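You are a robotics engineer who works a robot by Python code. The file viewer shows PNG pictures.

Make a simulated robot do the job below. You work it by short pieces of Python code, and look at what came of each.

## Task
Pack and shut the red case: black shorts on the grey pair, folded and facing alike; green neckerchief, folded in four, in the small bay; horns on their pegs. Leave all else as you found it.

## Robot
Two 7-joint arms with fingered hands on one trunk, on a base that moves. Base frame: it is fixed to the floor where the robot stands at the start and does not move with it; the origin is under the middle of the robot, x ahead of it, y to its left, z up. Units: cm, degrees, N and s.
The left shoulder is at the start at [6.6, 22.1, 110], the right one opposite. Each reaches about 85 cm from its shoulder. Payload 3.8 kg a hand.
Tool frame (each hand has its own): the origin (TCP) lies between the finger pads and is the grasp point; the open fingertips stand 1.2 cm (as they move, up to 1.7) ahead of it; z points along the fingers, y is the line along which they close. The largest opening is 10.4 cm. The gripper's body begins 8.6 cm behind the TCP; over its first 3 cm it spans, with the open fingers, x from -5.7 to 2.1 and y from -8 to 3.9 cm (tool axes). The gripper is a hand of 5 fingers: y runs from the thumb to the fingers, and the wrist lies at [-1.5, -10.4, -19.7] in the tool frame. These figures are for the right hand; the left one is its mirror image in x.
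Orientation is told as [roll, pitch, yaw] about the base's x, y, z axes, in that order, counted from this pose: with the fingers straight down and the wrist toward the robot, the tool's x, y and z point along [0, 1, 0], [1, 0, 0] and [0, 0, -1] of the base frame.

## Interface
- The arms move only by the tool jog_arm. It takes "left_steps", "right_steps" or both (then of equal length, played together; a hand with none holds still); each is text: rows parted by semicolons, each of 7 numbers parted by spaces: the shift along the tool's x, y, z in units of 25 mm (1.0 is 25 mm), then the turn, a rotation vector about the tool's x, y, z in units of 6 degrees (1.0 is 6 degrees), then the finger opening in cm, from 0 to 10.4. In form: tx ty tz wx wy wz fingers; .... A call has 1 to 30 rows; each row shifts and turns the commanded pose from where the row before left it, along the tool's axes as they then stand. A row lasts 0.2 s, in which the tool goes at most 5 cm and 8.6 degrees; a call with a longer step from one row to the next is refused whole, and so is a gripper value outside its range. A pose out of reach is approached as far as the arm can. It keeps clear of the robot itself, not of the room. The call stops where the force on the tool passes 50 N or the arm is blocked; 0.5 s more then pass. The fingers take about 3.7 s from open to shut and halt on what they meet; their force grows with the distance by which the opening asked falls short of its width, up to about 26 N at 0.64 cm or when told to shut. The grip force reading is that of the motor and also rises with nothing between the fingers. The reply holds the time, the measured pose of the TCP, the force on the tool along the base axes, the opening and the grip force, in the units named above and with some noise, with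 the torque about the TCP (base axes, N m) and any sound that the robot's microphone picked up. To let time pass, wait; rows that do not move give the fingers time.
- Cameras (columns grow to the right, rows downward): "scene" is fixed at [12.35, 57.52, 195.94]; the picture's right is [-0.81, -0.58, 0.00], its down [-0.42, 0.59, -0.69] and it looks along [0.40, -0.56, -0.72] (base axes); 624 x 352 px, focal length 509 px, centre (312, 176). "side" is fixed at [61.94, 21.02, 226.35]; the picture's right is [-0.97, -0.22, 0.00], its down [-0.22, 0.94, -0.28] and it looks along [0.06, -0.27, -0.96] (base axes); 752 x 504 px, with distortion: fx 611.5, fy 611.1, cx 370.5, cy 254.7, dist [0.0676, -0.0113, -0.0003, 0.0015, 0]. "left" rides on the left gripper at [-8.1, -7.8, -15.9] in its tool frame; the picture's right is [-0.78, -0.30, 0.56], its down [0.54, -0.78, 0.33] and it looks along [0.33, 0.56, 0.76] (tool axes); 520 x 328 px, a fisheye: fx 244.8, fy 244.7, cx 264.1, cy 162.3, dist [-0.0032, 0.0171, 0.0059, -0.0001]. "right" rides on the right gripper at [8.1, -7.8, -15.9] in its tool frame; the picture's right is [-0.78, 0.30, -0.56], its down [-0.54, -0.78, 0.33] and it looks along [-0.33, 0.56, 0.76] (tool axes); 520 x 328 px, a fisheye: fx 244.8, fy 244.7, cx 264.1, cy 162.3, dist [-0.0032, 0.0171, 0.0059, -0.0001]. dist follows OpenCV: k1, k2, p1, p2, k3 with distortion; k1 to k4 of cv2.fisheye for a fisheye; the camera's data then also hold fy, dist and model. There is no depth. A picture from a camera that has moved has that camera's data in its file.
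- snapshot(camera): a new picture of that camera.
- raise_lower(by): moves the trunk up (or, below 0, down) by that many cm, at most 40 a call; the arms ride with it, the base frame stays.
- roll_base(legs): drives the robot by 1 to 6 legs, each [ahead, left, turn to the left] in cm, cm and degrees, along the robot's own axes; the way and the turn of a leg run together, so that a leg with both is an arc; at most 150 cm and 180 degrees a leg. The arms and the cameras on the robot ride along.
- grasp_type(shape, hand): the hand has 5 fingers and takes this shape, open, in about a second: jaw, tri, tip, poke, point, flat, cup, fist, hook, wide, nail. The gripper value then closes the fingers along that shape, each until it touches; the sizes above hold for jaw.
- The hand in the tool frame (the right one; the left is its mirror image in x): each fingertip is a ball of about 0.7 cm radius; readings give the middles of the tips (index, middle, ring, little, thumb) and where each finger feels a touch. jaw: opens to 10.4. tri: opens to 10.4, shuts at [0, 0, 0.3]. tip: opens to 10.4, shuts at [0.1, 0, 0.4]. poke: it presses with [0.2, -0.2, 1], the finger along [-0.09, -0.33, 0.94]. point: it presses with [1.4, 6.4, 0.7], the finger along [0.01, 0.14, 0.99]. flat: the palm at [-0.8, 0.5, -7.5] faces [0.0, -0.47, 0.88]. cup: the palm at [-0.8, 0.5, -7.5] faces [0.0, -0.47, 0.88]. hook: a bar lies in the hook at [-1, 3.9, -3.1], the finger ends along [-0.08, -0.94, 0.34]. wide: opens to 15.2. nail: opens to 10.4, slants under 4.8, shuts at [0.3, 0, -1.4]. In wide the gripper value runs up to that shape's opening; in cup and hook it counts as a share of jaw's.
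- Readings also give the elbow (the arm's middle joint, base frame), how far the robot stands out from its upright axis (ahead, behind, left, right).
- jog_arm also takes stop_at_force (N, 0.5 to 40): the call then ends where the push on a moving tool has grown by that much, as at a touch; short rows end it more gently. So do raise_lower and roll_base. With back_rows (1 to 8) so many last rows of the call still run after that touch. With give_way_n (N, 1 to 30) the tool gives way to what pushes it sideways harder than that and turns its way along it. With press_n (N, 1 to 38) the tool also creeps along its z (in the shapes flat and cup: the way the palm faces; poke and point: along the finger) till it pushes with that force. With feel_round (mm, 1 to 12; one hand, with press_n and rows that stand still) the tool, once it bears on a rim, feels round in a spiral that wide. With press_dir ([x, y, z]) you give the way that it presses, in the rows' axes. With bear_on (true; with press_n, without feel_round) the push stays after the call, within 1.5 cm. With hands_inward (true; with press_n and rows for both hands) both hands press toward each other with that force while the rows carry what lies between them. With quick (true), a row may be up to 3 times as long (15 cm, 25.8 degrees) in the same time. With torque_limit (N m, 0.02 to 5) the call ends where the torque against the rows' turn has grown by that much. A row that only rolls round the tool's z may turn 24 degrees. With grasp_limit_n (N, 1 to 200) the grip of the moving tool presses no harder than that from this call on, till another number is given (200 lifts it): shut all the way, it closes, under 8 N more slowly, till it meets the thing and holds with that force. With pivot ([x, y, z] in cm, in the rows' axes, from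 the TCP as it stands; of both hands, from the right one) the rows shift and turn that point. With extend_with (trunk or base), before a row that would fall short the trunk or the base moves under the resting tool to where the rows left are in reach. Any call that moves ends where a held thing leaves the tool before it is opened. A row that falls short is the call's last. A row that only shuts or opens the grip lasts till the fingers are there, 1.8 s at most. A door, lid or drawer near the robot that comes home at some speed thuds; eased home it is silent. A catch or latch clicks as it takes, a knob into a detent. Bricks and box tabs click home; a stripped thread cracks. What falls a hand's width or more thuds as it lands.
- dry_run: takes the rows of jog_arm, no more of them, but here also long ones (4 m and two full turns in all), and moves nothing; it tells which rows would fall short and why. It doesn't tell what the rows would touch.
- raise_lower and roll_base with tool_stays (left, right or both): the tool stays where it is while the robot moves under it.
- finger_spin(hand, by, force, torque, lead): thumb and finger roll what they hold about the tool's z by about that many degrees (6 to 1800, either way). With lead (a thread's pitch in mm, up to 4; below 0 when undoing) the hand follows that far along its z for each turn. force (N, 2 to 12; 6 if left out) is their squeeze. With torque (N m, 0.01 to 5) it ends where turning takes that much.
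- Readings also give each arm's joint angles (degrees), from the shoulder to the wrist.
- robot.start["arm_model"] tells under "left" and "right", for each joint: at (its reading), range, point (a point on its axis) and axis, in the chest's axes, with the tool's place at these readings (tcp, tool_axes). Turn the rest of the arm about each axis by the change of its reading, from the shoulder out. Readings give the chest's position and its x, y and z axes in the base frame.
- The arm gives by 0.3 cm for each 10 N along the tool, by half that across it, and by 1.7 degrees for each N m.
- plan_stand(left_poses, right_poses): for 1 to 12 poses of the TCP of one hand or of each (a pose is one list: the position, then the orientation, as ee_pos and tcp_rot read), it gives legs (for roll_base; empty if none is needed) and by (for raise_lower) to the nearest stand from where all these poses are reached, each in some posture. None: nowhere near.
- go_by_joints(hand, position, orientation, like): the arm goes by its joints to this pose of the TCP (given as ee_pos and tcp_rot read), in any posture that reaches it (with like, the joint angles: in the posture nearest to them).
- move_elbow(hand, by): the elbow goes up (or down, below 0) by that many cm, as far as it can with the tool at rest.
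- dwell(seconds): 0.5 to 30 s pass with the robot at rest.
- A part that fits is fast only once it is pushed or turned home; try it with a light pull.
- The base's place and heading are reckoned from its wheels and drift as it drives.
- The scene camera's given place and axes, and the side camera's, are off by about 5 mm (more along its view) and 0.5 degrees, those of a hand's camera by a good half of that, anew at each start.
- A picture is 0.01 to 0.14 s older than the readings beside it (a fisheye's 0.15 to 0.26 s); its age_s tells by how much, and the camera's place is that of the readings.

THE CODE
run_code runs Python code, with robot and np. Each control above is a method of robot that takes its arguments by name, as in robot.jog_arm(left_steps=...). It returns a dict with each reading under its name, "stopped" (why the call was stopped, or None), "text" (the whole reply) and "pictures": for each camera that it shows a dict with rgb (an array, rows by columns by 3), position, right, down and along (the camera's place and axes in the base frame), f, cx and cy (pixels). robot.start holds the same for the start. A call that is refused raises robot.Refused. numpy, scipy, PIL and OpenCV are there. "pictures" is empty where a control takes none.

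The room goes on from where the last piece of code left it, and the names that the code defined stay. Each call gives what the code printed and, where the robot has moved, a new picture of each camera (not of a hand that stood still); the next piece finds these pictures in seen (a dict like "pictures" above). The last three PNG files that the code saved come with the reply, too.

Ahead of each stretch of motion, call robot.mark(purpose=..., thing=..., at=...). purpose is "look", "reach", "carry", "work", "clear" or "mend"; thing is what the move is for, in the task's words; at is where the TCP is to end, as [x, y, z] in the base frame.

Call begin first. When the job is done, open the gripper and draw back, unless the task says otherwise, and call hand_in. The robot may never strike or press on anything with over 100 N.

Request:
begin()

```text
The code runs in /workdir/runs/start0.
time_s: 0.0
left_ee_pos: [50.0, 10.52, 92.17]
left_tcp_rot: [-0.1, 0.5, 0.2]
left_wrist_force: [0.0, 0.0, 0.0]
left_wrist_torque: [0.0, 0.0, 0.0]
left_grip_width: 10.38
left_gripper_force: 0.1
left_shape: jaw
left_fingertips: [[-0.62, 5.84, 0.34], [1.07, 5.87, 0.37], [2.81, 6.03, -0.04], [4.29, 5.75, -1.85], [-0.06, -5.88, 0.2]]
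left_joint angles: [70.7, 42.4, -54.5, 123.6, 43.2, -98.3, 62.2]
left_elbow: [27.4, 39.99, 99.71]
right_ee_pos: [40.86, -28.39, 101.88]
right_tcp_rot: [0.2, -0.5, 0.1]
right_wrist_force: [0.0, 0.0, 0.0]
right_wrist_torque: [0.0, 0.0, 0.0]
right_grip_width: 10.38
right_gripper_force: 0.1
right_shape: jaw
right_fingertips: [[0.64, 5.77, 0.27], [-1.07, 5.9, 0.36], [-2.83, 5.94, -0.03], [-4.33, 5.68, -1.87], [0.05, -5.9, 0.25]]
right_joint angles: [41.9, 113.4, -11.0, 139.0, 92.7, -60.5, 47.5]
right_elbow: [3.4, -49.11, 121.11]
trunk travel left (down, up): [-18.3, 27.3]
robot x, y, heading: [-0.11, 0.26, 0.1]
stands out: [58.0, 32.0, 47.0, 57.0]
chest position: [2.67, 0.0, 110.78]
chest axes: [[0.9808, 0.0, -0.195], [0.0, 1.0, 0.0], [0.195, 0.0, 0.9808]]
at 0 s; pictures: scene, right, left, side
```

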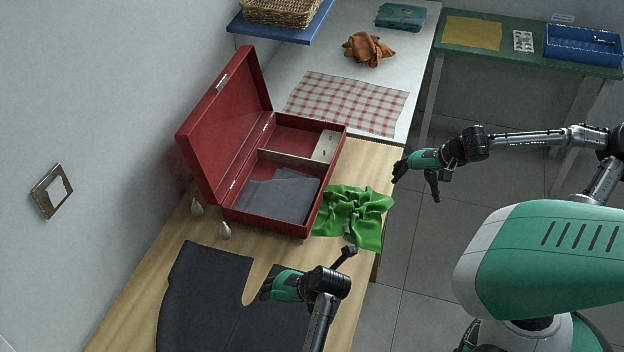

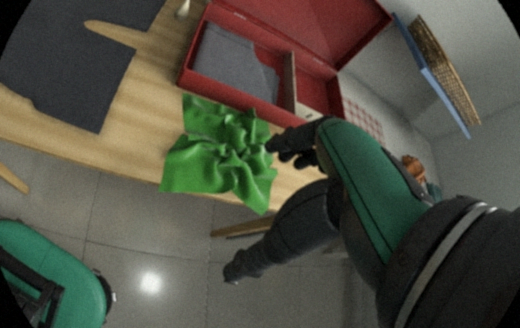

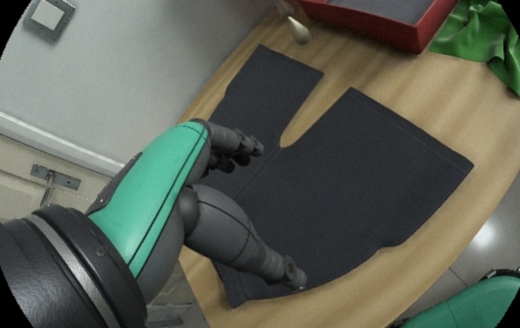

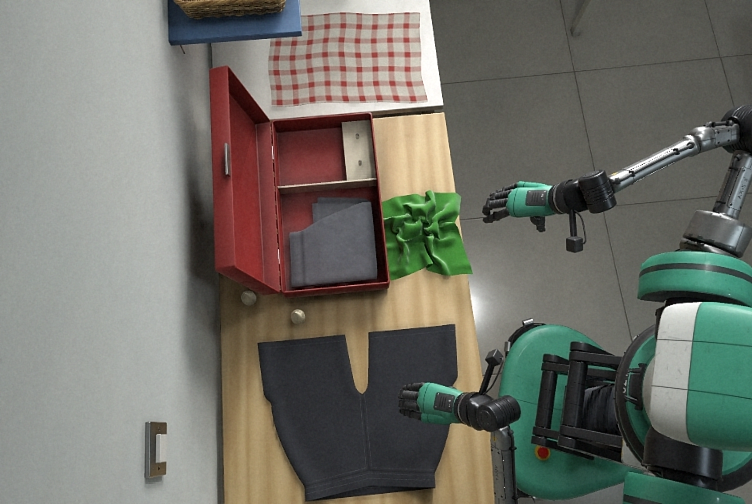

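```python
import numpy as np, cv2
from PIL import Image
print(robot.start.keys())
P=robot.start['pictures']
for k,v in P.items():
    print(k,{a:(b if a!='rgb' else b.shape) for a,b in v.items()})
def crop(pic,box,s,name):
    im=Image.fromarray(pic['rgb'] if isinstance(pic,dict) else pic).crop(box)
    im=im.resize((int(im.width*s),int(im.height*s)),Image.BICUBIC); im.save(name)
crop(P['side'],(190,50,490,340),4,'a.png')
crop(P['scene'],(160,30,420,270),4.5,'b.png')
crop(P['side'],(200,270,520,504),4,'c.png')
print(robot.start['arm_model'])
print([m for m in dir(robot) if not m.startswith('_')])
```

```text
dict_keys(['stopped', 'text', 'time_s', 'left_ee_pos', 'left_tcp_rot', 'left_wrist_force', 'left_wrist_torque', 'left_grip_width', 'left_gripper_force', 'left_shape', 'left_fingertips', 'left_joint angles', 'left_elbow', 'right_ee_pos', 'right_tcp_rot', 'right_wrist_force', 'right_wrist_torque', 'right_grip_width', 'right_gripper_force', 'right_shape', 'right_fingertips', 'right_joint angles', 'right_elbow', 'trunk travel left (down, up)', 'robot x, y, heading', 'stands out', 'chest position', 'chest axes', 'pictures', 'arm_model'])
scene {'position': array([ 12.35,  57.52, 195.94]), 'right': array([-0.8127, -0.5826,  0.    ]), 'down': array([-0.42  ,  0.5858, -0.6932]), 'along': array([ 0.4039, -0.5634, -0.7208]), 'f': 508.6, 'cx': 312.0, 'cy': 176.0, 'age_s': 0.095, 'rgb': (352, 624, 3)}
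right {'position': array([ 32.82, -20.35, 117.86]), 'right': array([ 0.2926, -0.7776,  0.5566]), 'down': array([-0.7721, -0.5355, -0.3422]), 'along': array([ 0.5641, -0.3296, -0.757 ]), 'f': 244.8, 'cx': 264.1, 'cy': 162.3, 'fy': 244.7, 'dist': array([-0.0032,  0.0171,  0.0059, -0.0001]), 'model': 'fisheye', 'age_s': 0.181, 'rgb': (328, 520, 3)}
left {'position': array([ 42.35,   2.31, 108.19]), 'right': array([-0.2984, -0.778 , -0.553 ]), 'down': array([-0.7814,  0.5318, -0.3266]), 'along': array([ 0.5482,  0.3346, -0.7665]), 'f': 244.8, 'cx': 264.1, 'cy': 162.3, 'fy': 244.7, 'dist': array([-0.0032,  0.0171,  0.0059, -0.0001]), 'model': 'fisheye', 'age_s': 0.185, 'rgb': (328, 520, 3)}
side {'position': array([ 61.94,  21.02, 226.35]), 'right': array([-0.9745, -0.2243,  0.    ]), 'down': array([-0.2155,  0.9362, -0.2777]), 'along': array([ 0.0623, -0.2706, -0.9607]), 'f': 611.5, 'cx': 370.5, 'cy': 254.7, 'fy': 611.1, 'dist': array([ 0.0676, -0.0113, -0.0003,  0.0015,  0.    ]), 'model': 'radial', 'age_s': 0.121, 'rgb': (504, 752, 3)}
{'left': {'at': [70.67, 42.37, -54.47, 123.6, 43.23, -98.31, 62.22], 'range': [[-66.0, 170.0], [-23.0, 147.0], [-147.0, 147.0], [2.0, 144.0], [-164.0, 164.0], [-115.0, 115.0], [-172.0, 172.0]], 'point': [[3.97, 15.21, 0.02], [3.97, 22.11, 0.02], [10.08, 28.02, -2.12], [26.43, 40.01, -6.03], [31.47, 31.52, -1.4], [36.05, 12.03, 8.43], [40.12, 12.04, 4.73]], 'axis': [[0.0, -1.0, 0.0], [0.3308, 0.0, 0.9437], [-0.6973, -0.6738, 0.2444], [0.1004, -0.4295, -0.8975], [-0.2053, 0.8737, -0.441], [-0.5936, -0.4695, -0.6536], [-0.7402, -0.0001, 0.6724]], 'slides': [False, False, False, False, False, False, False], 'tcp': [49.99, 10.52, -8.99], 'tool_axes': [[-0.0026, 1.0, -0.0028], [0.9824, 0.0031, 0.1865], [0.1865, -0.0022, -0.9824]]}, 'right': {'at':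 [41.86, 113.44, -11.02, 139.04, 92.69, -60.49, 47.46], 'range': [[-66.0, 170.0], [-23.0, 147.0], [-147.0, 147.0], [2.0, 144.0], [-164.0, 164.0], [-115.0, 115.0], [-172.0, 172.0]], 'point': [[3.97, -15.2, 0.02], [3.97, -22.11, 0.02], [1.64, -30.14, 2.62], [-1.28, -49.12, 10.23], [8.04, -44.32, 13.23], [24.91, -29.98, 15.91], [29.05, -29.96, 12.29]], 'axis': [[0.0, -1.0, 0.0], [-0.7446, 0.0, -0.6675], [-0.2656, -0.9174, 0.2963], [-0.4588, 0.3906, 0.7981], [0.7564, 0.643, 0.1201], [0.4873, -0.6764, 0.5523], [0.7523, 0.0041, -0.6588]], 'slides': [False, False, False, False, False, False, False], 'tcp': [39.16, -28.39, -1.26], 'tool_axes': [[-0.0029, 1.0, 0.003], [0.9789, 0.0022, 0.2044], [0.2044, 0.0035, -0.9789]]}}
['Refused', 'start']
at 0 s; pictures: a.png, b.png, c.png
```

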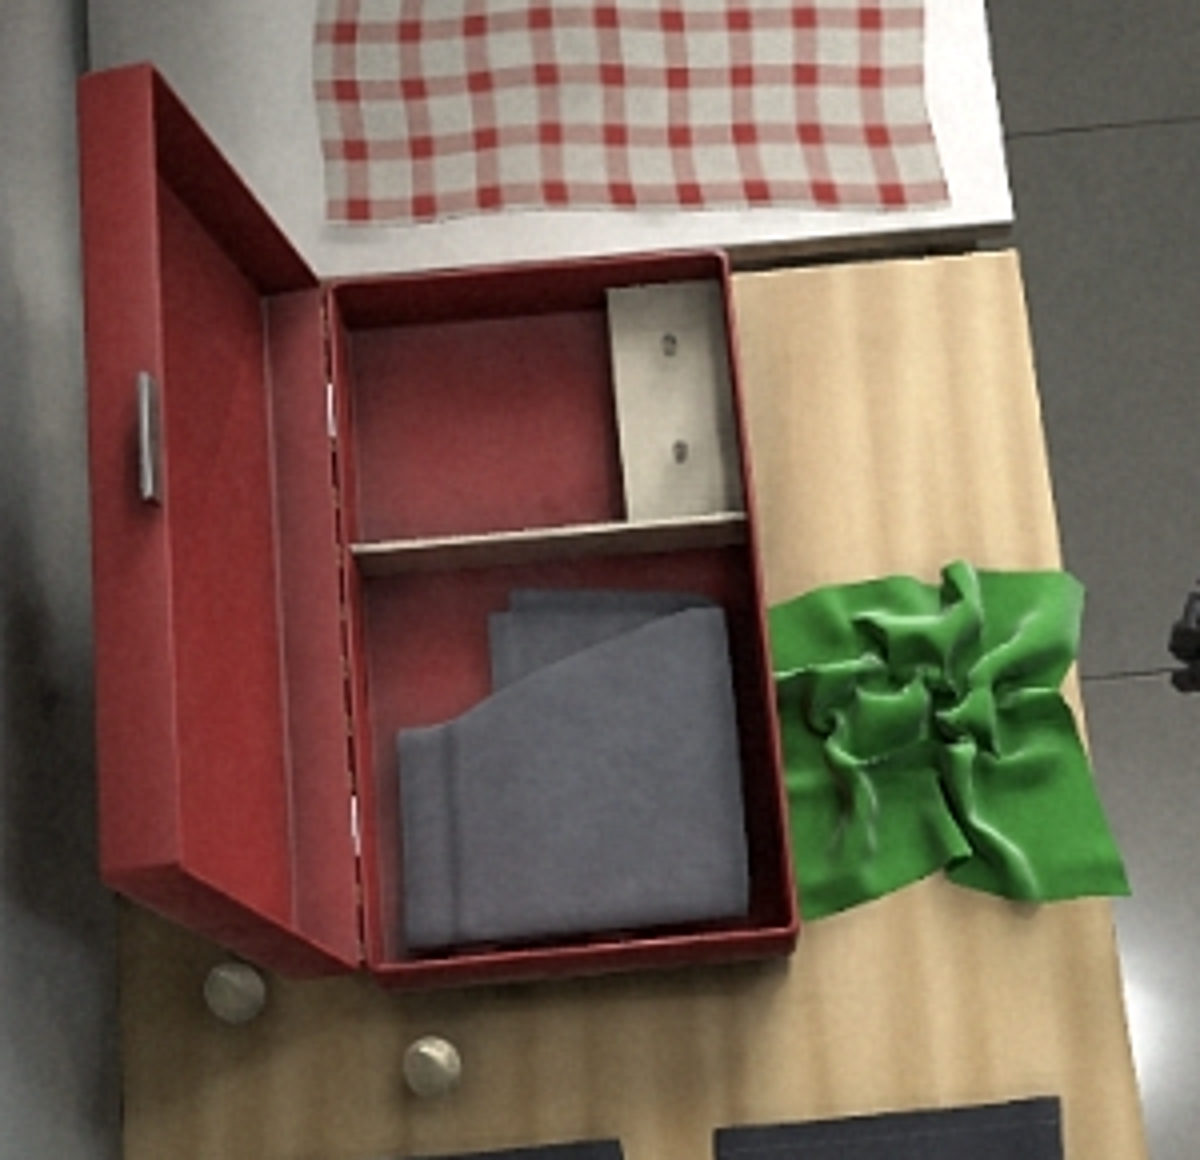

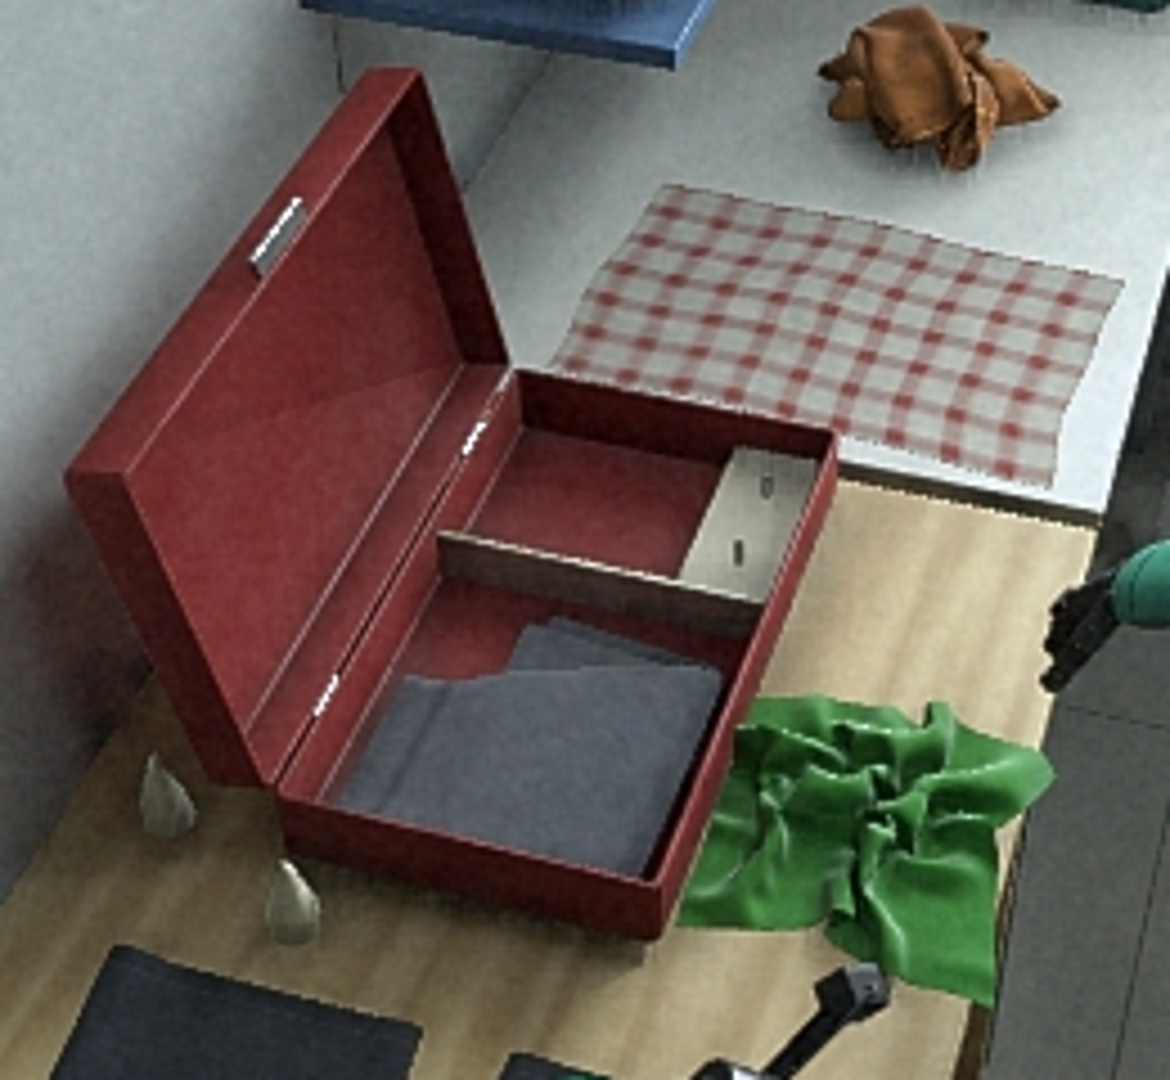

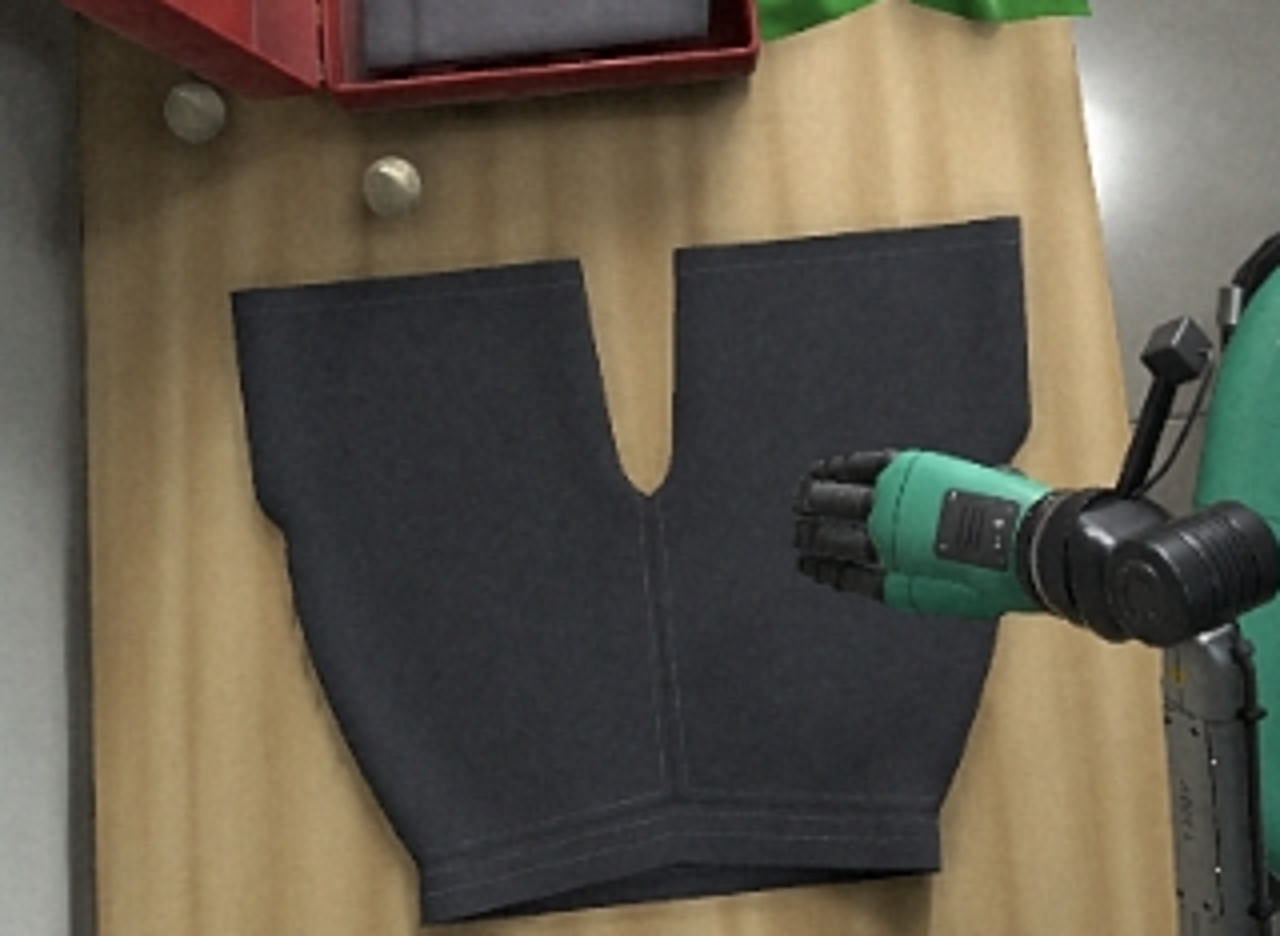

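```python
import numpy as np, cv2
from scipy.spatial.transform import Rotation as Rot
def camR(p): return np.stack([p['right'],p['down'],p['along']]).astype(float)
def Kof(p): return np.array([[p['f'],0,p['cx']],[0,p.get('fy',p['f']),p['cy']],[0,0,1.]])
def ray(p,uv):
    uv=np.array(uv,float).reshape(-1,1,2); K=Kof(p)
    if p.get('model')=='fisheye':
        xy=(uv[:,0]-K[:2,2])/np.array([K[0,0],K[1,1]]); td=np.linalg.norm(xy,axis=1); k=p['dist']; t=td.copy()
        for _ in range(20):
            f=t*(1+k[0]*t**2+k[1]*t**4+k[2]*t**6+k[3]*t**8)-td
            df=1+3*k[0]*t**2+5*k[1]*t**4+7*k[2]*t**6+9*k[3]*t**8
            t-=f/df
        d=np.c_[xy/np.maximum(td,1e-9)[:,None]*np.sin(t)[:,None],np.cos(t)]
    else:
        n=cv2.undistortPoints(uv,K,np.array(p.get('dist',np.zeros(5)),float))[:,0]
        d=np.c_[n,np.ones(len(n))]
    d=d@camR(p); d/=np.linalg.norm(d,axis=1)[:,None]
    return d if len(d)>1 else d[0]
def proj(p,X):
    X=np.array(X,float); sh=X.shape; X=X.reshape(-1,3)
    c=(X-p['position'])@camR(p).T; K=Kof(p)
    if p.get('model')=='fisheye':
        r=np.linalg.norm(c[:,:2],axis=1); t=np.arctan2(r,c[:,2]); k=p['dist']
        td=t*(1+k[0]*t**2+k[1]*t**4+k[2]*t**6+k[3]*t**8)
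        xy=c[:,:2]/np.maximum(r,1e-9)[:,None]*td[:,None]
    else:
        x=c[:,0]/c[:,2]; y=c[:,1]/c[:,2]; k=p.get('dist',np.zeros(5)); r2=x*x+y*y
        g=1+k[0]*r2+k[1]*r2**2+k[4]*r2**3
        xy=np.c_[x*g+2*k[2]*x*y+k[3]*(r2+2*x*x), y*g+k[2]*(r2+2*y*y)+2*k[3]*x*y]
    uv=xy*np.array([K[0,0],K[1,1]])+K[:2,2]
    return uv.reshape(sh[:-1]+(2,))
def onz(p,uv,z):
    d=ray(p,uv); o=p['position']
    if d.ndim==1: return o+d*(z-o[2])/d[2]
    return o+d*((z-o[2])/d[:,2])[:,None]
def tri(*obs):
    A=np.zeros((3,3)); b=np.zeros(3); L=[]
    for p,uv in obs:
        d=ray(p,uv); M=np.eye(3)-np.outer(d,d); A+=M; b+=M@p['position']; L.append((M,p['position']))
    X=np.linalg.solve(A,b)
    return X.round(2),[round(float(np.linalg.norm(M@(X-o))),2) for M,o in L]
def snap(c,n=1):
    ims=[]
    for i in range(n):
        r=robot.snapshot(camera=c); p=r['pictures'][c]; ims.append(p['rgb'].astype(float))
    p=dict(p); p['rgb']=np.clip(np.mean(ims,0)+.5,0,255).astype(np.uint8); p['t']=r.get('time_s'); return p
def gcrop(pic,box,s,name,gamma=1.0,grid=10):
    a=pic['rgb']
    if gamma!=1: a=(255*(a/255.)**gamma).astype(np.uint8)
    x0,y0,x1,y1=box
    M=np.array([[s,0,-s*x0],[0,s,-s*y0]],float)
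    im=cv2.warpAffine(a,M,(int((x1-x0)*s),int((y1-y0)*s)),flags=cv2.INTER_CUBIC)
    if grid:
        for x in range(int(np.ceil(x0/grid))*grid,x1,grid):
            X=int((x-x0)*s); cv2.line(im,(X,0),(X,8),(255,255,0),1); cv2.putText(im,str(x),(X+1,18),0,0.35,(255,255,0),1)
            for y in range(int(np.ceil(y0/grid))*grid,y1,grid):
                cv2.circle(im,(X,int((y-y0)*s)),1,(0,255,255),-1)
        for y in range(int(np.ceil(y0/grid))*grid,y1,grid):
            Y=int((y-y0)*s); cv2.line(im,(0,Y),(8,Y),(255,255,0),1); cv2.putText(im,str(y),(10,Y+4),0,0.35,(255,255,0),1)
    if name: Image.fromarray(im).save(name)
    return im
def ortho(p,z,xr,yr,s=12,name=None,gamma=1.0,grid=5):
    # picture: up = +x, left = +y
    xs=np.arange(xr[1],xr[0],-1/s); ys=np.arange(yr[1],yr[0],-1/s)
    X,Y=np.meshgrid(xs,ys,indexing='ij'); uv=proj(p,np.stack([X,Y,np.full_like(X,z)],-1)).astype(np.float32)
    a=p['rgb']
    if gamma!=1: a=(255*(a/255.)**gamma).astype(np.uint8)
    im=cv2.remap(a,uv[...,0],uv[...,1],cv2.INTER_CUBIC)
    if grid:
        for x in range(int(np.ceil(xr[0]/grid))*grid,int(xr[1])+1,grid):
            r=int((xr[1]-x)*s); cv2.putText(im,str(x),(2,r+4),0,0.4,(255,255,0),1)
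            for y in range(int(np.ceil(yr[0]/grid))*grid,int(yr[1])+1,grid):
                cv2.circle(im,(int((yr[1]-y)*s),r),1,(0,255,255),-1)
        for y in range(int(np.ceil(yr[0]/grid))*grid,int(yr[1])+1,grid):
            cv2.putText(im,str(y),(int((yr[1]-y)*s)-8,12),0,0.4,(255,255,0),1)
    if name: Image.fromarray(im).save(name)
    return im
S0={c:snap(c,8) for c in ['side','scene','left','right']}
print({c:S0[c]['t'] for c in S0})
gcrop(S0['side'],(200,55,480,335),4.5,'a.png',0.8)
gcrop(S0['scene'],(165,35,415,275),5,'b.png',0.8)
gcrop(S0['right'],(0,0,400,240),3.5,'c.png',0.8,20)
```

```text
{'side': None, 'scene': None, 'left': None, 'right': None}
at 0 s; pictures: a.png, b.png, c.png
```

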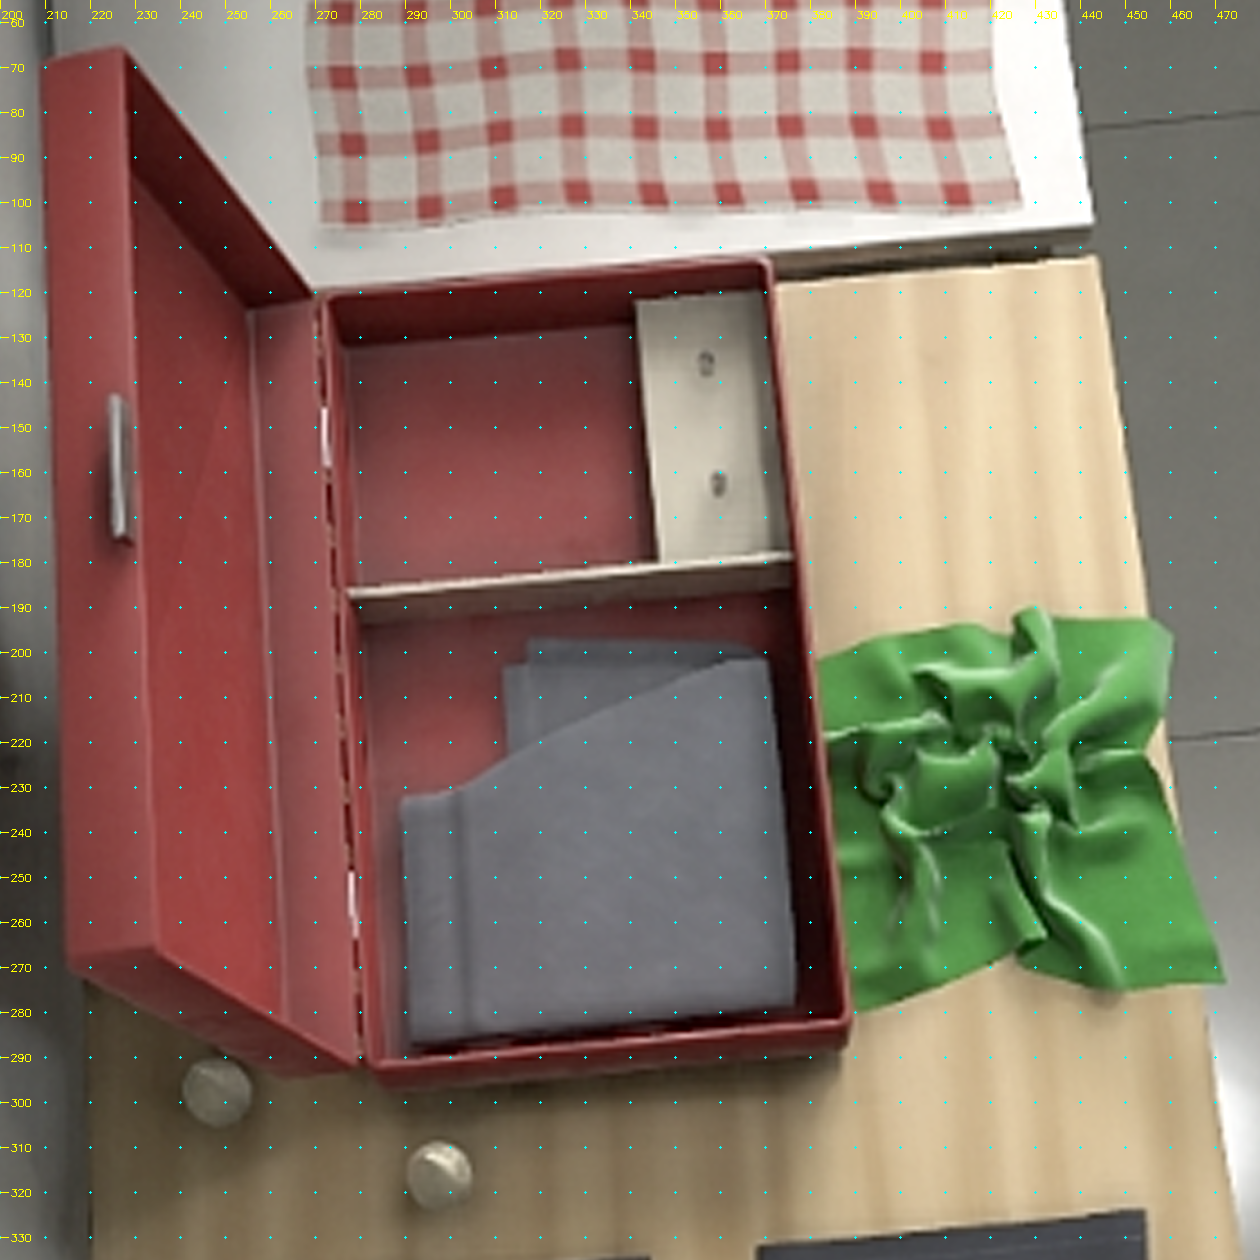

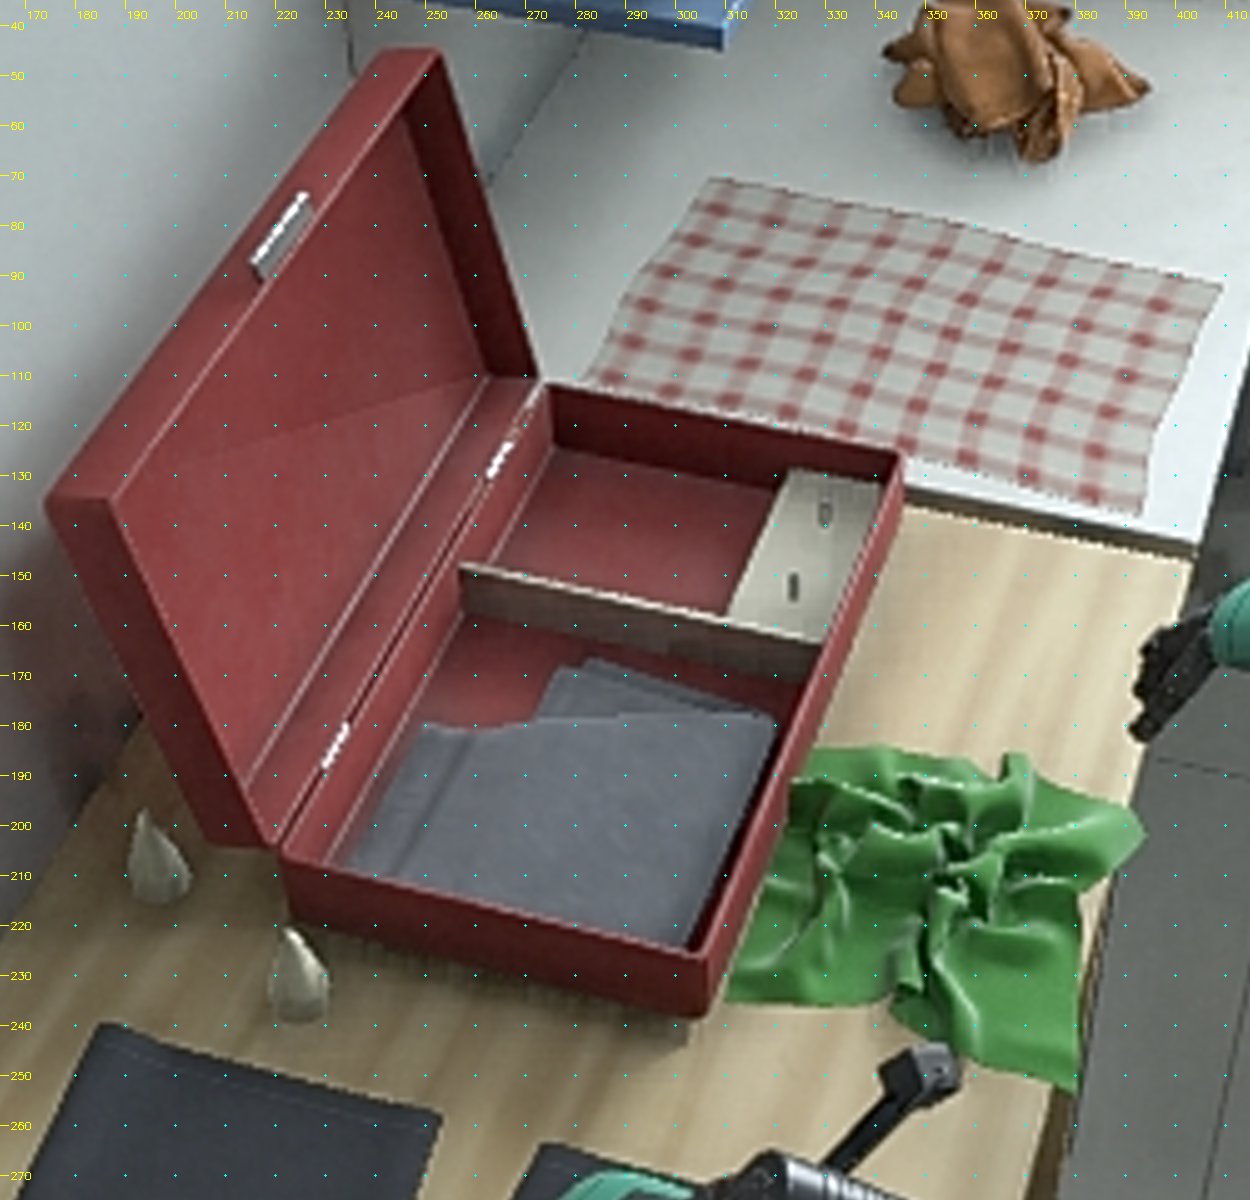

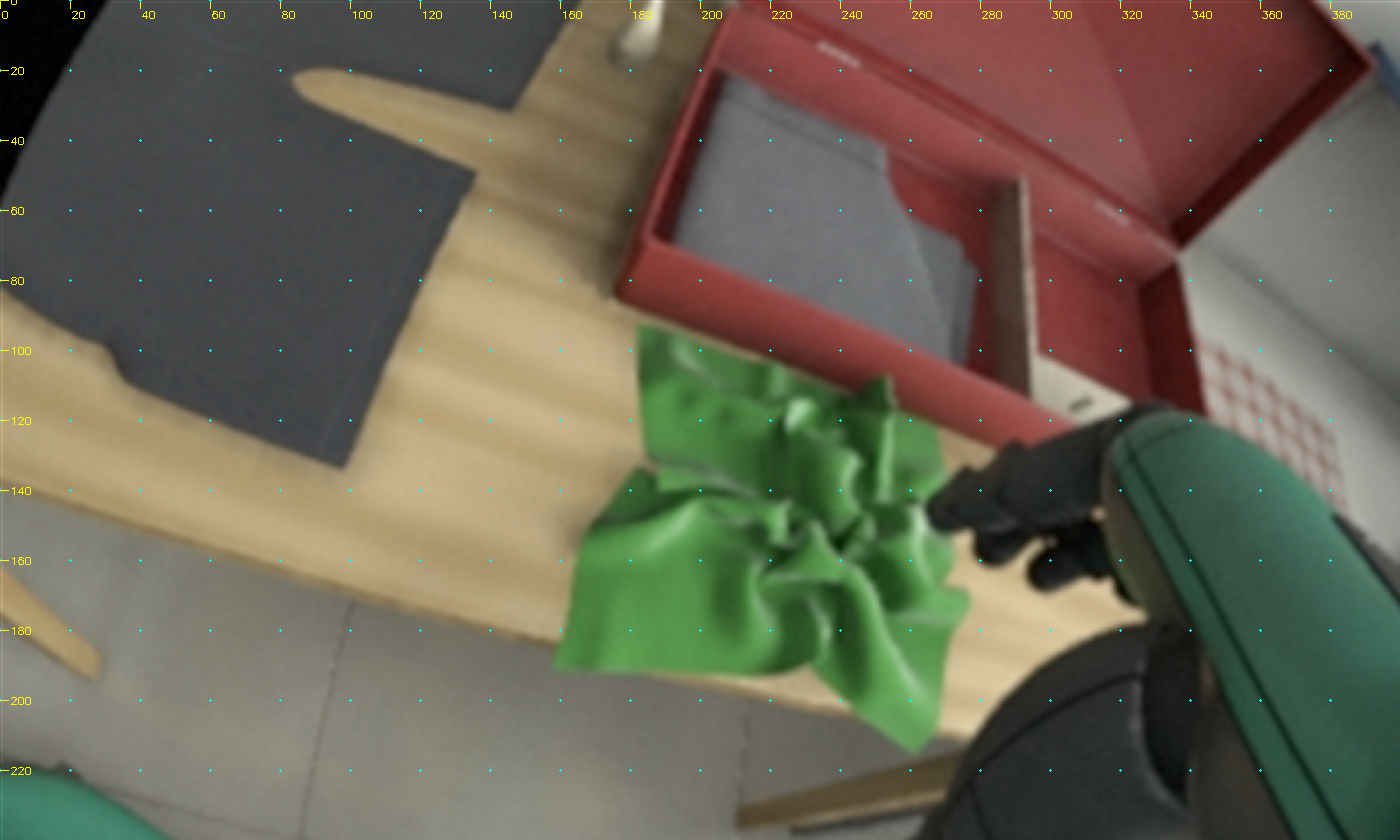

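```python
gcrop(S0['left'],(170,0,520,328),3.8,'a.png',0.8,20)
gcrop(S0['side'],(210,280,510,504),4.5,'b.png',0.6)
gcrop(S0['scene'],(80,180,420,352),4,'c.png',0.7)
```

```text
at 0 s; pictures: a.png, b.png, c.png
```

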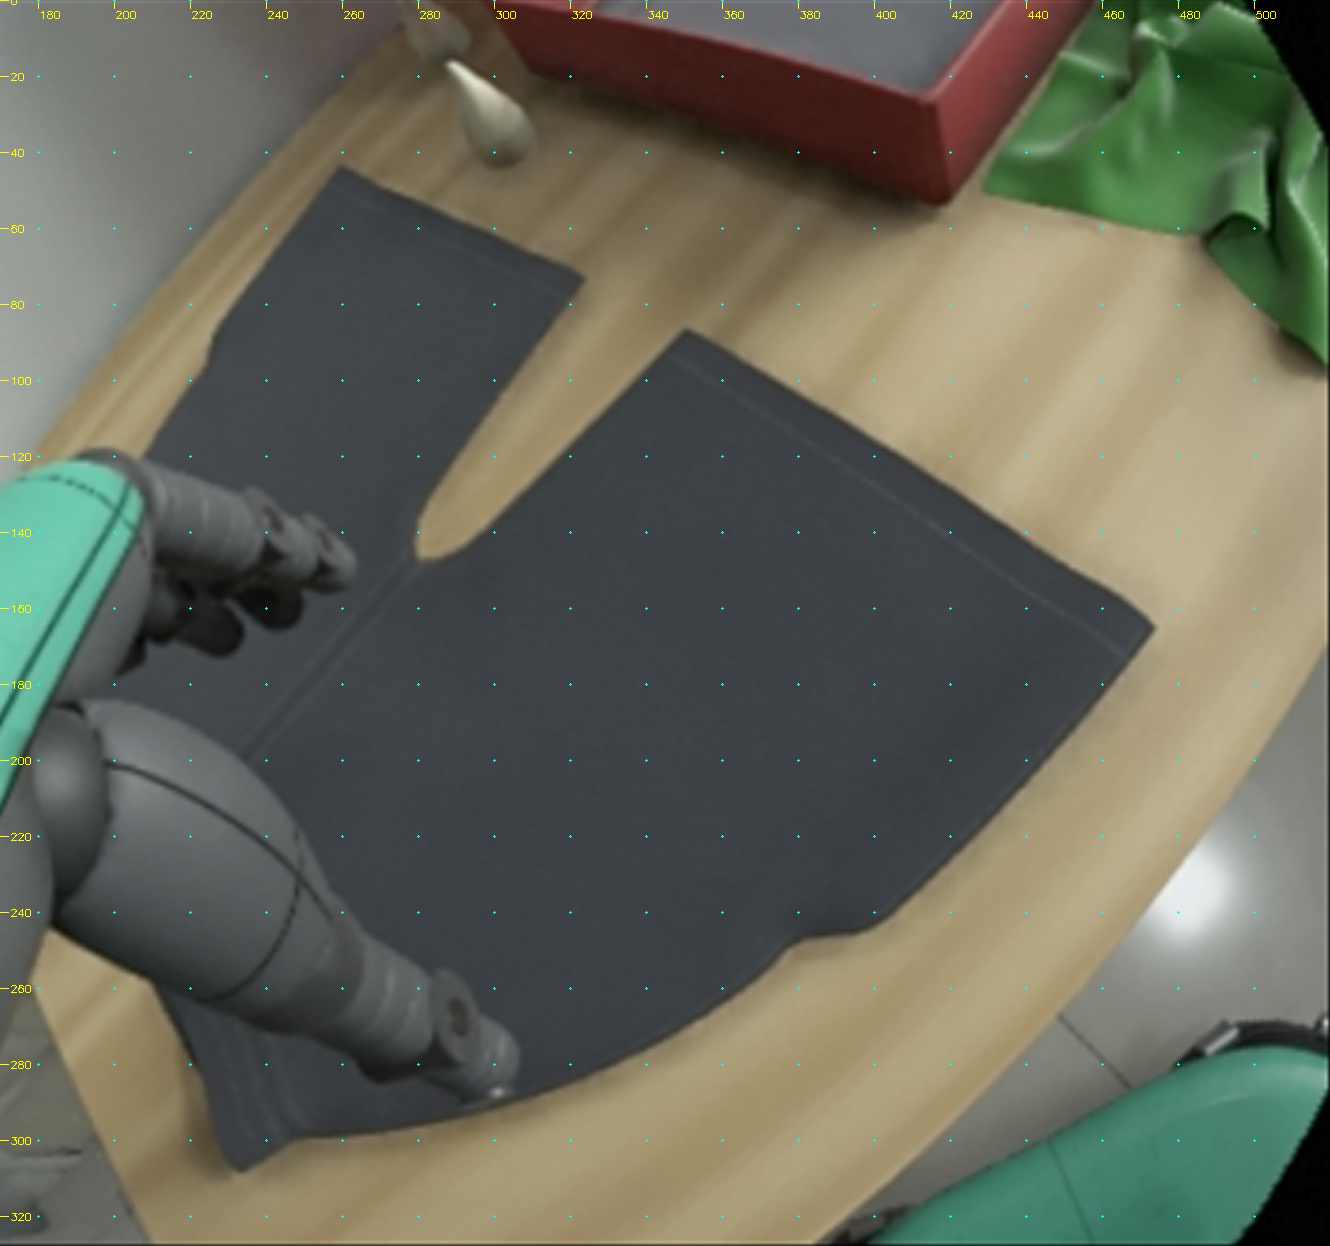

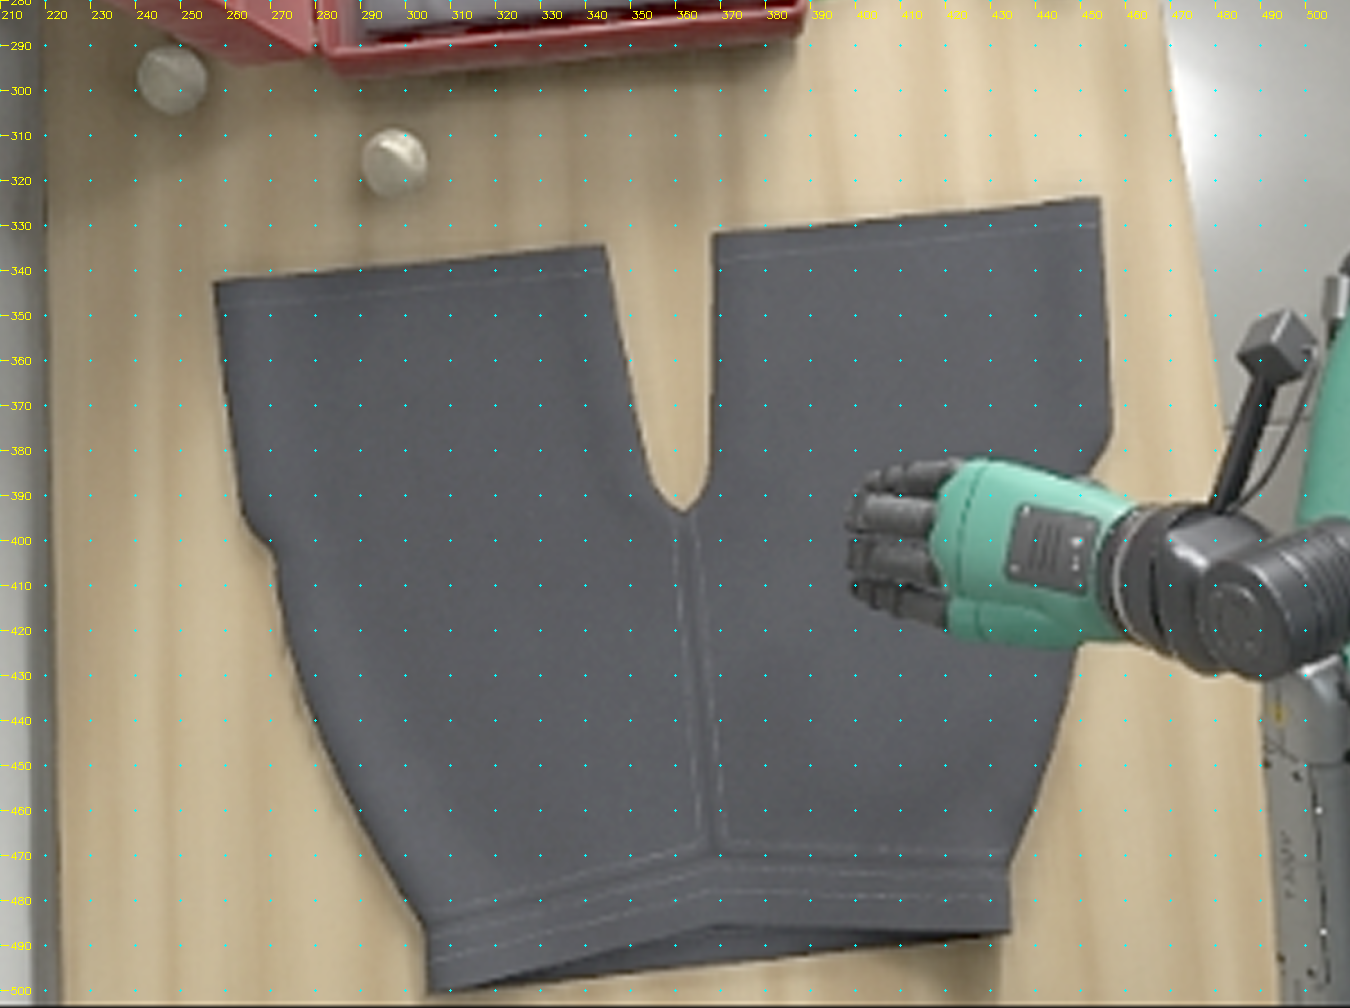

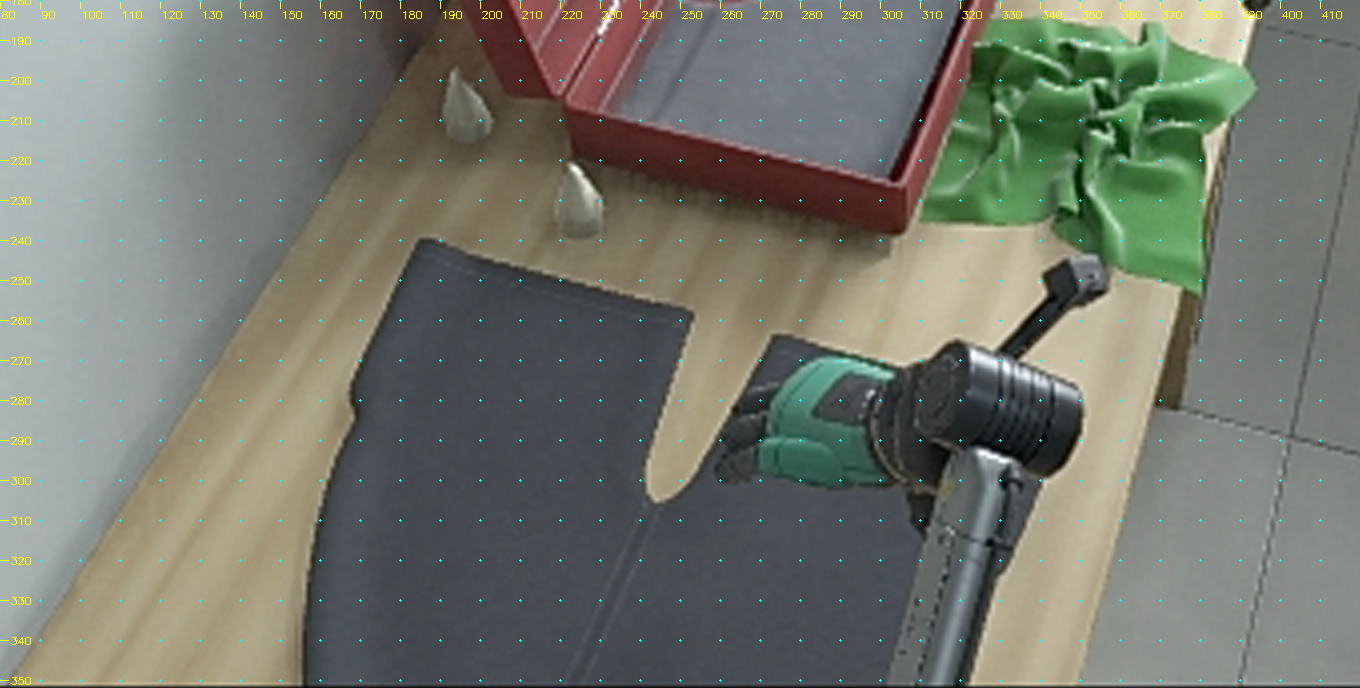

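```python
sd,sc,L,R=S0['side'],S0['scene'],S0['left'],S0['right']
def c_(x,y,box,s): return (box[0]+x/s, box[1]+y/s)
F={
'hem far outer':dict(sd=(257.3,342.7),sc=(185,239.5),L=(259.5,43.5)),
'hem far inner':dict(sd=(344.5,334.2),sc=(253.3,258),L=(323.7,73.2),R=(146,31.5)),
'hem near inner':dict(sd=(368.2,331.8),sc=(273.2,263.4),L=(350.5,86.3),R=(136,49)),
'hem near outer':dict(sd=(454.3,323.6),L=(473.8,165),R=(98.3,133.7)),
'crotch':dict(sd=(361.8,393.8),sc=(244.5,305.6),L=(280,147.5),R=(83.5,24)),
'waist near':dict(sd=(434.5,487),L=(233,308.5)),
'case rim near left':dict(sd=(388.7,282.5),sc=(306,226),L=(416,25.5),R=(185,68)),
'case bottom near left':dict(sd=(388,287.5),sc=(306,238.5),L=(418.5,54),R=(176,85)),
'case rim near right':dict(sd=(371,112.3),sc=(345.5,125.3)),
'case rim far right':dict(sd=(272,120.7),sc=(274,111.5),R=(336,73)),
'case rim far left':dict(sd=(281.3,292),sc=(221,206.3)),
'div far top':dict(sd=(277,187),sc=(257,148.2),R=(291.5,50.5)),
'div near top':dict(sd=(376,178.5),sc=(329,163)),
'lid tip right in':dict(sd=(228,66),sc=(253,45.5),R=(392,18)),
'lid tip left in':dict(sd=(234.5,265.8),sc=(187.5,135)),
'lid tip left out':dict(sd=(215,268),sc=(174,136)),
'peg R':dict(sd=(356.8,136),sc=(330,137.7)),
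'peg L':dict(sd=(359.5,162.7),sc=(323.6,152.4),R=(308.5,115.3)),
'shelf corner':dict(sd=(341,122),sc=(323,128.6)),
'horn1 tip':dict(sc=(222.5,220.5),L=(288,16.3)),
'green near left':dict(sd=(472,273.4),sc=(380,253.5),R=(158,190.3)),
'green far left':dict(sc=(310,235),L=(428.5,49.5),R=(182.3,93)),
'green near right':dict(sd=(459.5,195),sc=(394,201.5),R=(262,214.5)),
'table corner':dict(sd=(444,112),sc=(403.3,147.5)),
'grey waist right':dict(sd=(289,232.5),sc=(250,179.8),R=(252.7,42)),
'grey fold right':dict(sd=(370.3,201.5),sc=(320,178)),
'grey hem':dict(sd=(317,197),sc=(283,166.6),R=(279,76)),
'grey hem2':dict(sd=(312,202.5),sc=(277,168.2),R=(274.5,68.5)),
'floor far right':dict(sd=(277,132.3),sc=(275.7,124.8)),
'handle r':dict(sd=(225.5,142.7),sc=(226,73.5)),
'handle l':dict(sd=(226.5,174),sc=(215.5,88)),
}
C=dict(sd=sd,sc=sc,L=L,R=R)
for k,v in F.items(): print(k,tri(*[(C[c],uv) for c,uv in v.items()]))
```

```text
hem far outer (array([93.73,  6.57, 77.11]), [0.41, 0.3, 0.54])
hem far inner (array([72.97,  0.36, 78.35]), [0.21, 0.42, 1.24, 0.89])
hem near inner (array([67.38, -1.56, 78.17]), [0.33, 0.45, 1.29, 0.81])
hem near outer (array([47.14, -8.27, 79.65]), [0.79, 0.89, 0.17])
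crotch (array([65.65, 12.99, 77.51]), [0.26, 0.14, 0.89, 0.71])
waist near (array([44.76, 29.3 , 77.76]), [0.51, 0.51])
case rim near left (array([ 64.94, -13.61,  84.18]), [0.55, 0.44, 1.35, 0.52])
case bottom near left (array([ 65.  , -13.53,  78.51]), [0.45, 0.42, 1.26, 0.58])
case rim near right (array([ 79.87, -56.54,  83.56]), [0.23, 0.23])
case rim far right (array([103.69, -47.47,  84.79]), [0.49, 0.48, 0.24])
case rim far left (array([90.03, -5.44, 82.96]), [0.08, 0.08])
div far top (array([ 98.  , -31.03,  82.97]), [0.34, 0.47, 0.26])
div near top (array([ 74.62, -39.12,  82.64]), [0.32, 0.32])
lid tip right in (array([108.84, -45.67, 109.95]), [0.39, 0.56, 0.24])
lid tip left in (array([ 95.32,  -3.61, 109.23]), [0.12, 0.12])
lid tip left out (array([ 99.53,  -2.6 , 107.46]), [0.21, 0.21])
peg R (array([ 82.17, -50.48,  81.09]), [0.11, 0.11])
peg L (array([ 79.55, -42.74,  82.05]), [0.18, 0.32, 0.19])
shelf corner (array([ 87.35, -53.91,  80.15]), [0.16, 0.16])
horn1 tip (array([86.67, -2.31, 82.35]), [0.27, 0.27])
green near left (array([ 45.62, -21.77,  77.27]), [0.16, 0.07, 0.13])
green far left (array([ 64.42, -15.43,  78.53]), [0.8, 1.05, 0.34])
green near right (array([ 52.57, -42.52,  75.69]), [0.09, 0.14, 0.14])
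table corner (array([ 61.32, -64.6 ,  77.2 ]), [0.09, 0.09])
grey waist right (array([ 92.49, -20.72,  80.28]), [0.47, 0.51, 0.29])
grey fold right (array([ 74.7 , -33.91,  80.02]), [0.08, 0.08])
grey hem (array([ 88.2 , -32.01,  79.46]), [0.3, 0.51, 0.31])
grey hem2 (array([ 88.96, -29.89,  80.03]), [0.46, 0.52, 0.3])
floor far right (array([103.79, -48.24,  77.68]), [0.29, 0.29])
handle r (array([104.21, -28.24, 110.59]), [0.16, 0.16])
handle l (array([102.15, -21.65, 110.3 ]), [0.2, 0.2])
at 0 s; pictures: none, as the robot has not moved
```

```python
from scipy.optimize import least_squares
def adj(p,d):
    q=dict(p); Rm=Rot.from_rotvec(np.radians(d[3:6])).as_matrix()
    q['position']=p['position']+d[:3]
    for k in ('right','down','along'): q[k]=Rm@p[k]
    return q
names=list(F); cams=['sd','sc','L','R']
X0=np.array([tri(*[(C[c],uv) for c,uv in F[k].items()])[0] for k in names])
flat=['hem far outer','hem far inner','hem near inner','hem near outer','crotch']
rim=['case rim near left','case rim near right','case rim far right','case rim far left']
def res(v):
    D=v[:24].reshape(4,6); X=v[24:-2].reshape(-1,3); r=[]
    cc={c:adj(C[c],D[i]) for i,c in enumerate(cams)}
    for k,x in zip(names,X):
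        for c,uv in F[k].items(): r+=list((proj(cc[c],x)-uv)/0.7)
        if k in flat: r.append((x[2]-v[-2])/0.15)
        if k in rim: r.append((x[2]-v[-1])/0.1)
    for i in range(4):
        r+=list(D[i,:3]/(0.5 if i<2 else 0.4))+list(D[i,3:]/(0.4 if i<2 else 0.4))
    return np.array(r)
sol=least_squares(res,np.r_[np.zeros(24),X0.ravel(),78,84],loss='soft_l1')
D=sol.x[:24].reshape(4,6); print(D.round(2),sol.x[-2:],np.sqrt(np.mean(sol.fun**2)))
for k,x in zip(names,sol.x[24:-2].reshape(-1,3)): print(k,x.round(1))
DD={'side':D[0],'scene':D[1]}
sdA,scA,LA,RA=[adj(C[c],D[i]) for i,c in enumerate(cams)]
ortho(sdA,77.5,(35,115),(-70,55),10,'a.png',0.7)
```

```text
[[-0.05 -0.06 -0.05 -0.02  0.31  0.15]
 [-0.23 -0.1  -0.05 -0.11  0.03 -0.16]
 [ 0.38  0.8   0.15  0.22 -0.21  0.06]
 [-0.11 -0.33 -0.08  0.01  0.61 -0.26]] [78.50646678 84.0915108 ] 0.4524048663917029
hem far outer [92.4  6.9 78.6]
hem far inner [72.5  0.4 78.5]
hem near inner [66.9 -1.6 78.5]
hem near outer [47.  -8.3 78.6]
crotch [65.  12.9 78.3]
waist near [44.6 28.9 79.6]
case rim near left [ 64.7 -13.7  84.1]
case bottom near left [ 64.7 -13.6  78.4]
case rim near right [ 79.1 -56.4  84.1]
case rim far right [103.3 -48.1  84.1]
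case rim far left [88.9 -5.3 84.1]
div far top [ 97.5 -31.6  82.4]
div near top [ 73.8 -39.1  83.3]
lid tip right in [108.6 -46.3 109.3]
lid tip left in [ 94.4  -3.6 109.8]
lid tip left out [ 98.5  -2.6 108.1]
peg R [ 81.3 -50.3  81.8]
peg L [ 78.9 -43.2  81.7]
shelf corner [ 86.5 -53.7  80.9]
horn1 tip [84.7 -1.4 84.3]
green near left [ 45.  -22.   77.5]
green far left [ 64.7 -15.7  77.8]
green near right [ 51.8 -42.7  75.9]
table corner [ 60.6 -64.5  77.7]
grey waist right [ 92.  -21.2  79.8]
grey fold right [ 73.9 -33.8  80.8]
grey hem [ 87.6 -32.5  79.1]
grey hem2 [ 88.4 -30.4  79.6]
floor far right [102.7 -47.9  78.6]
handle r [103.3 -28.  111.2]
handle l [101.2 -21.5 110.9]
at 0 s; pictures: a.png
```

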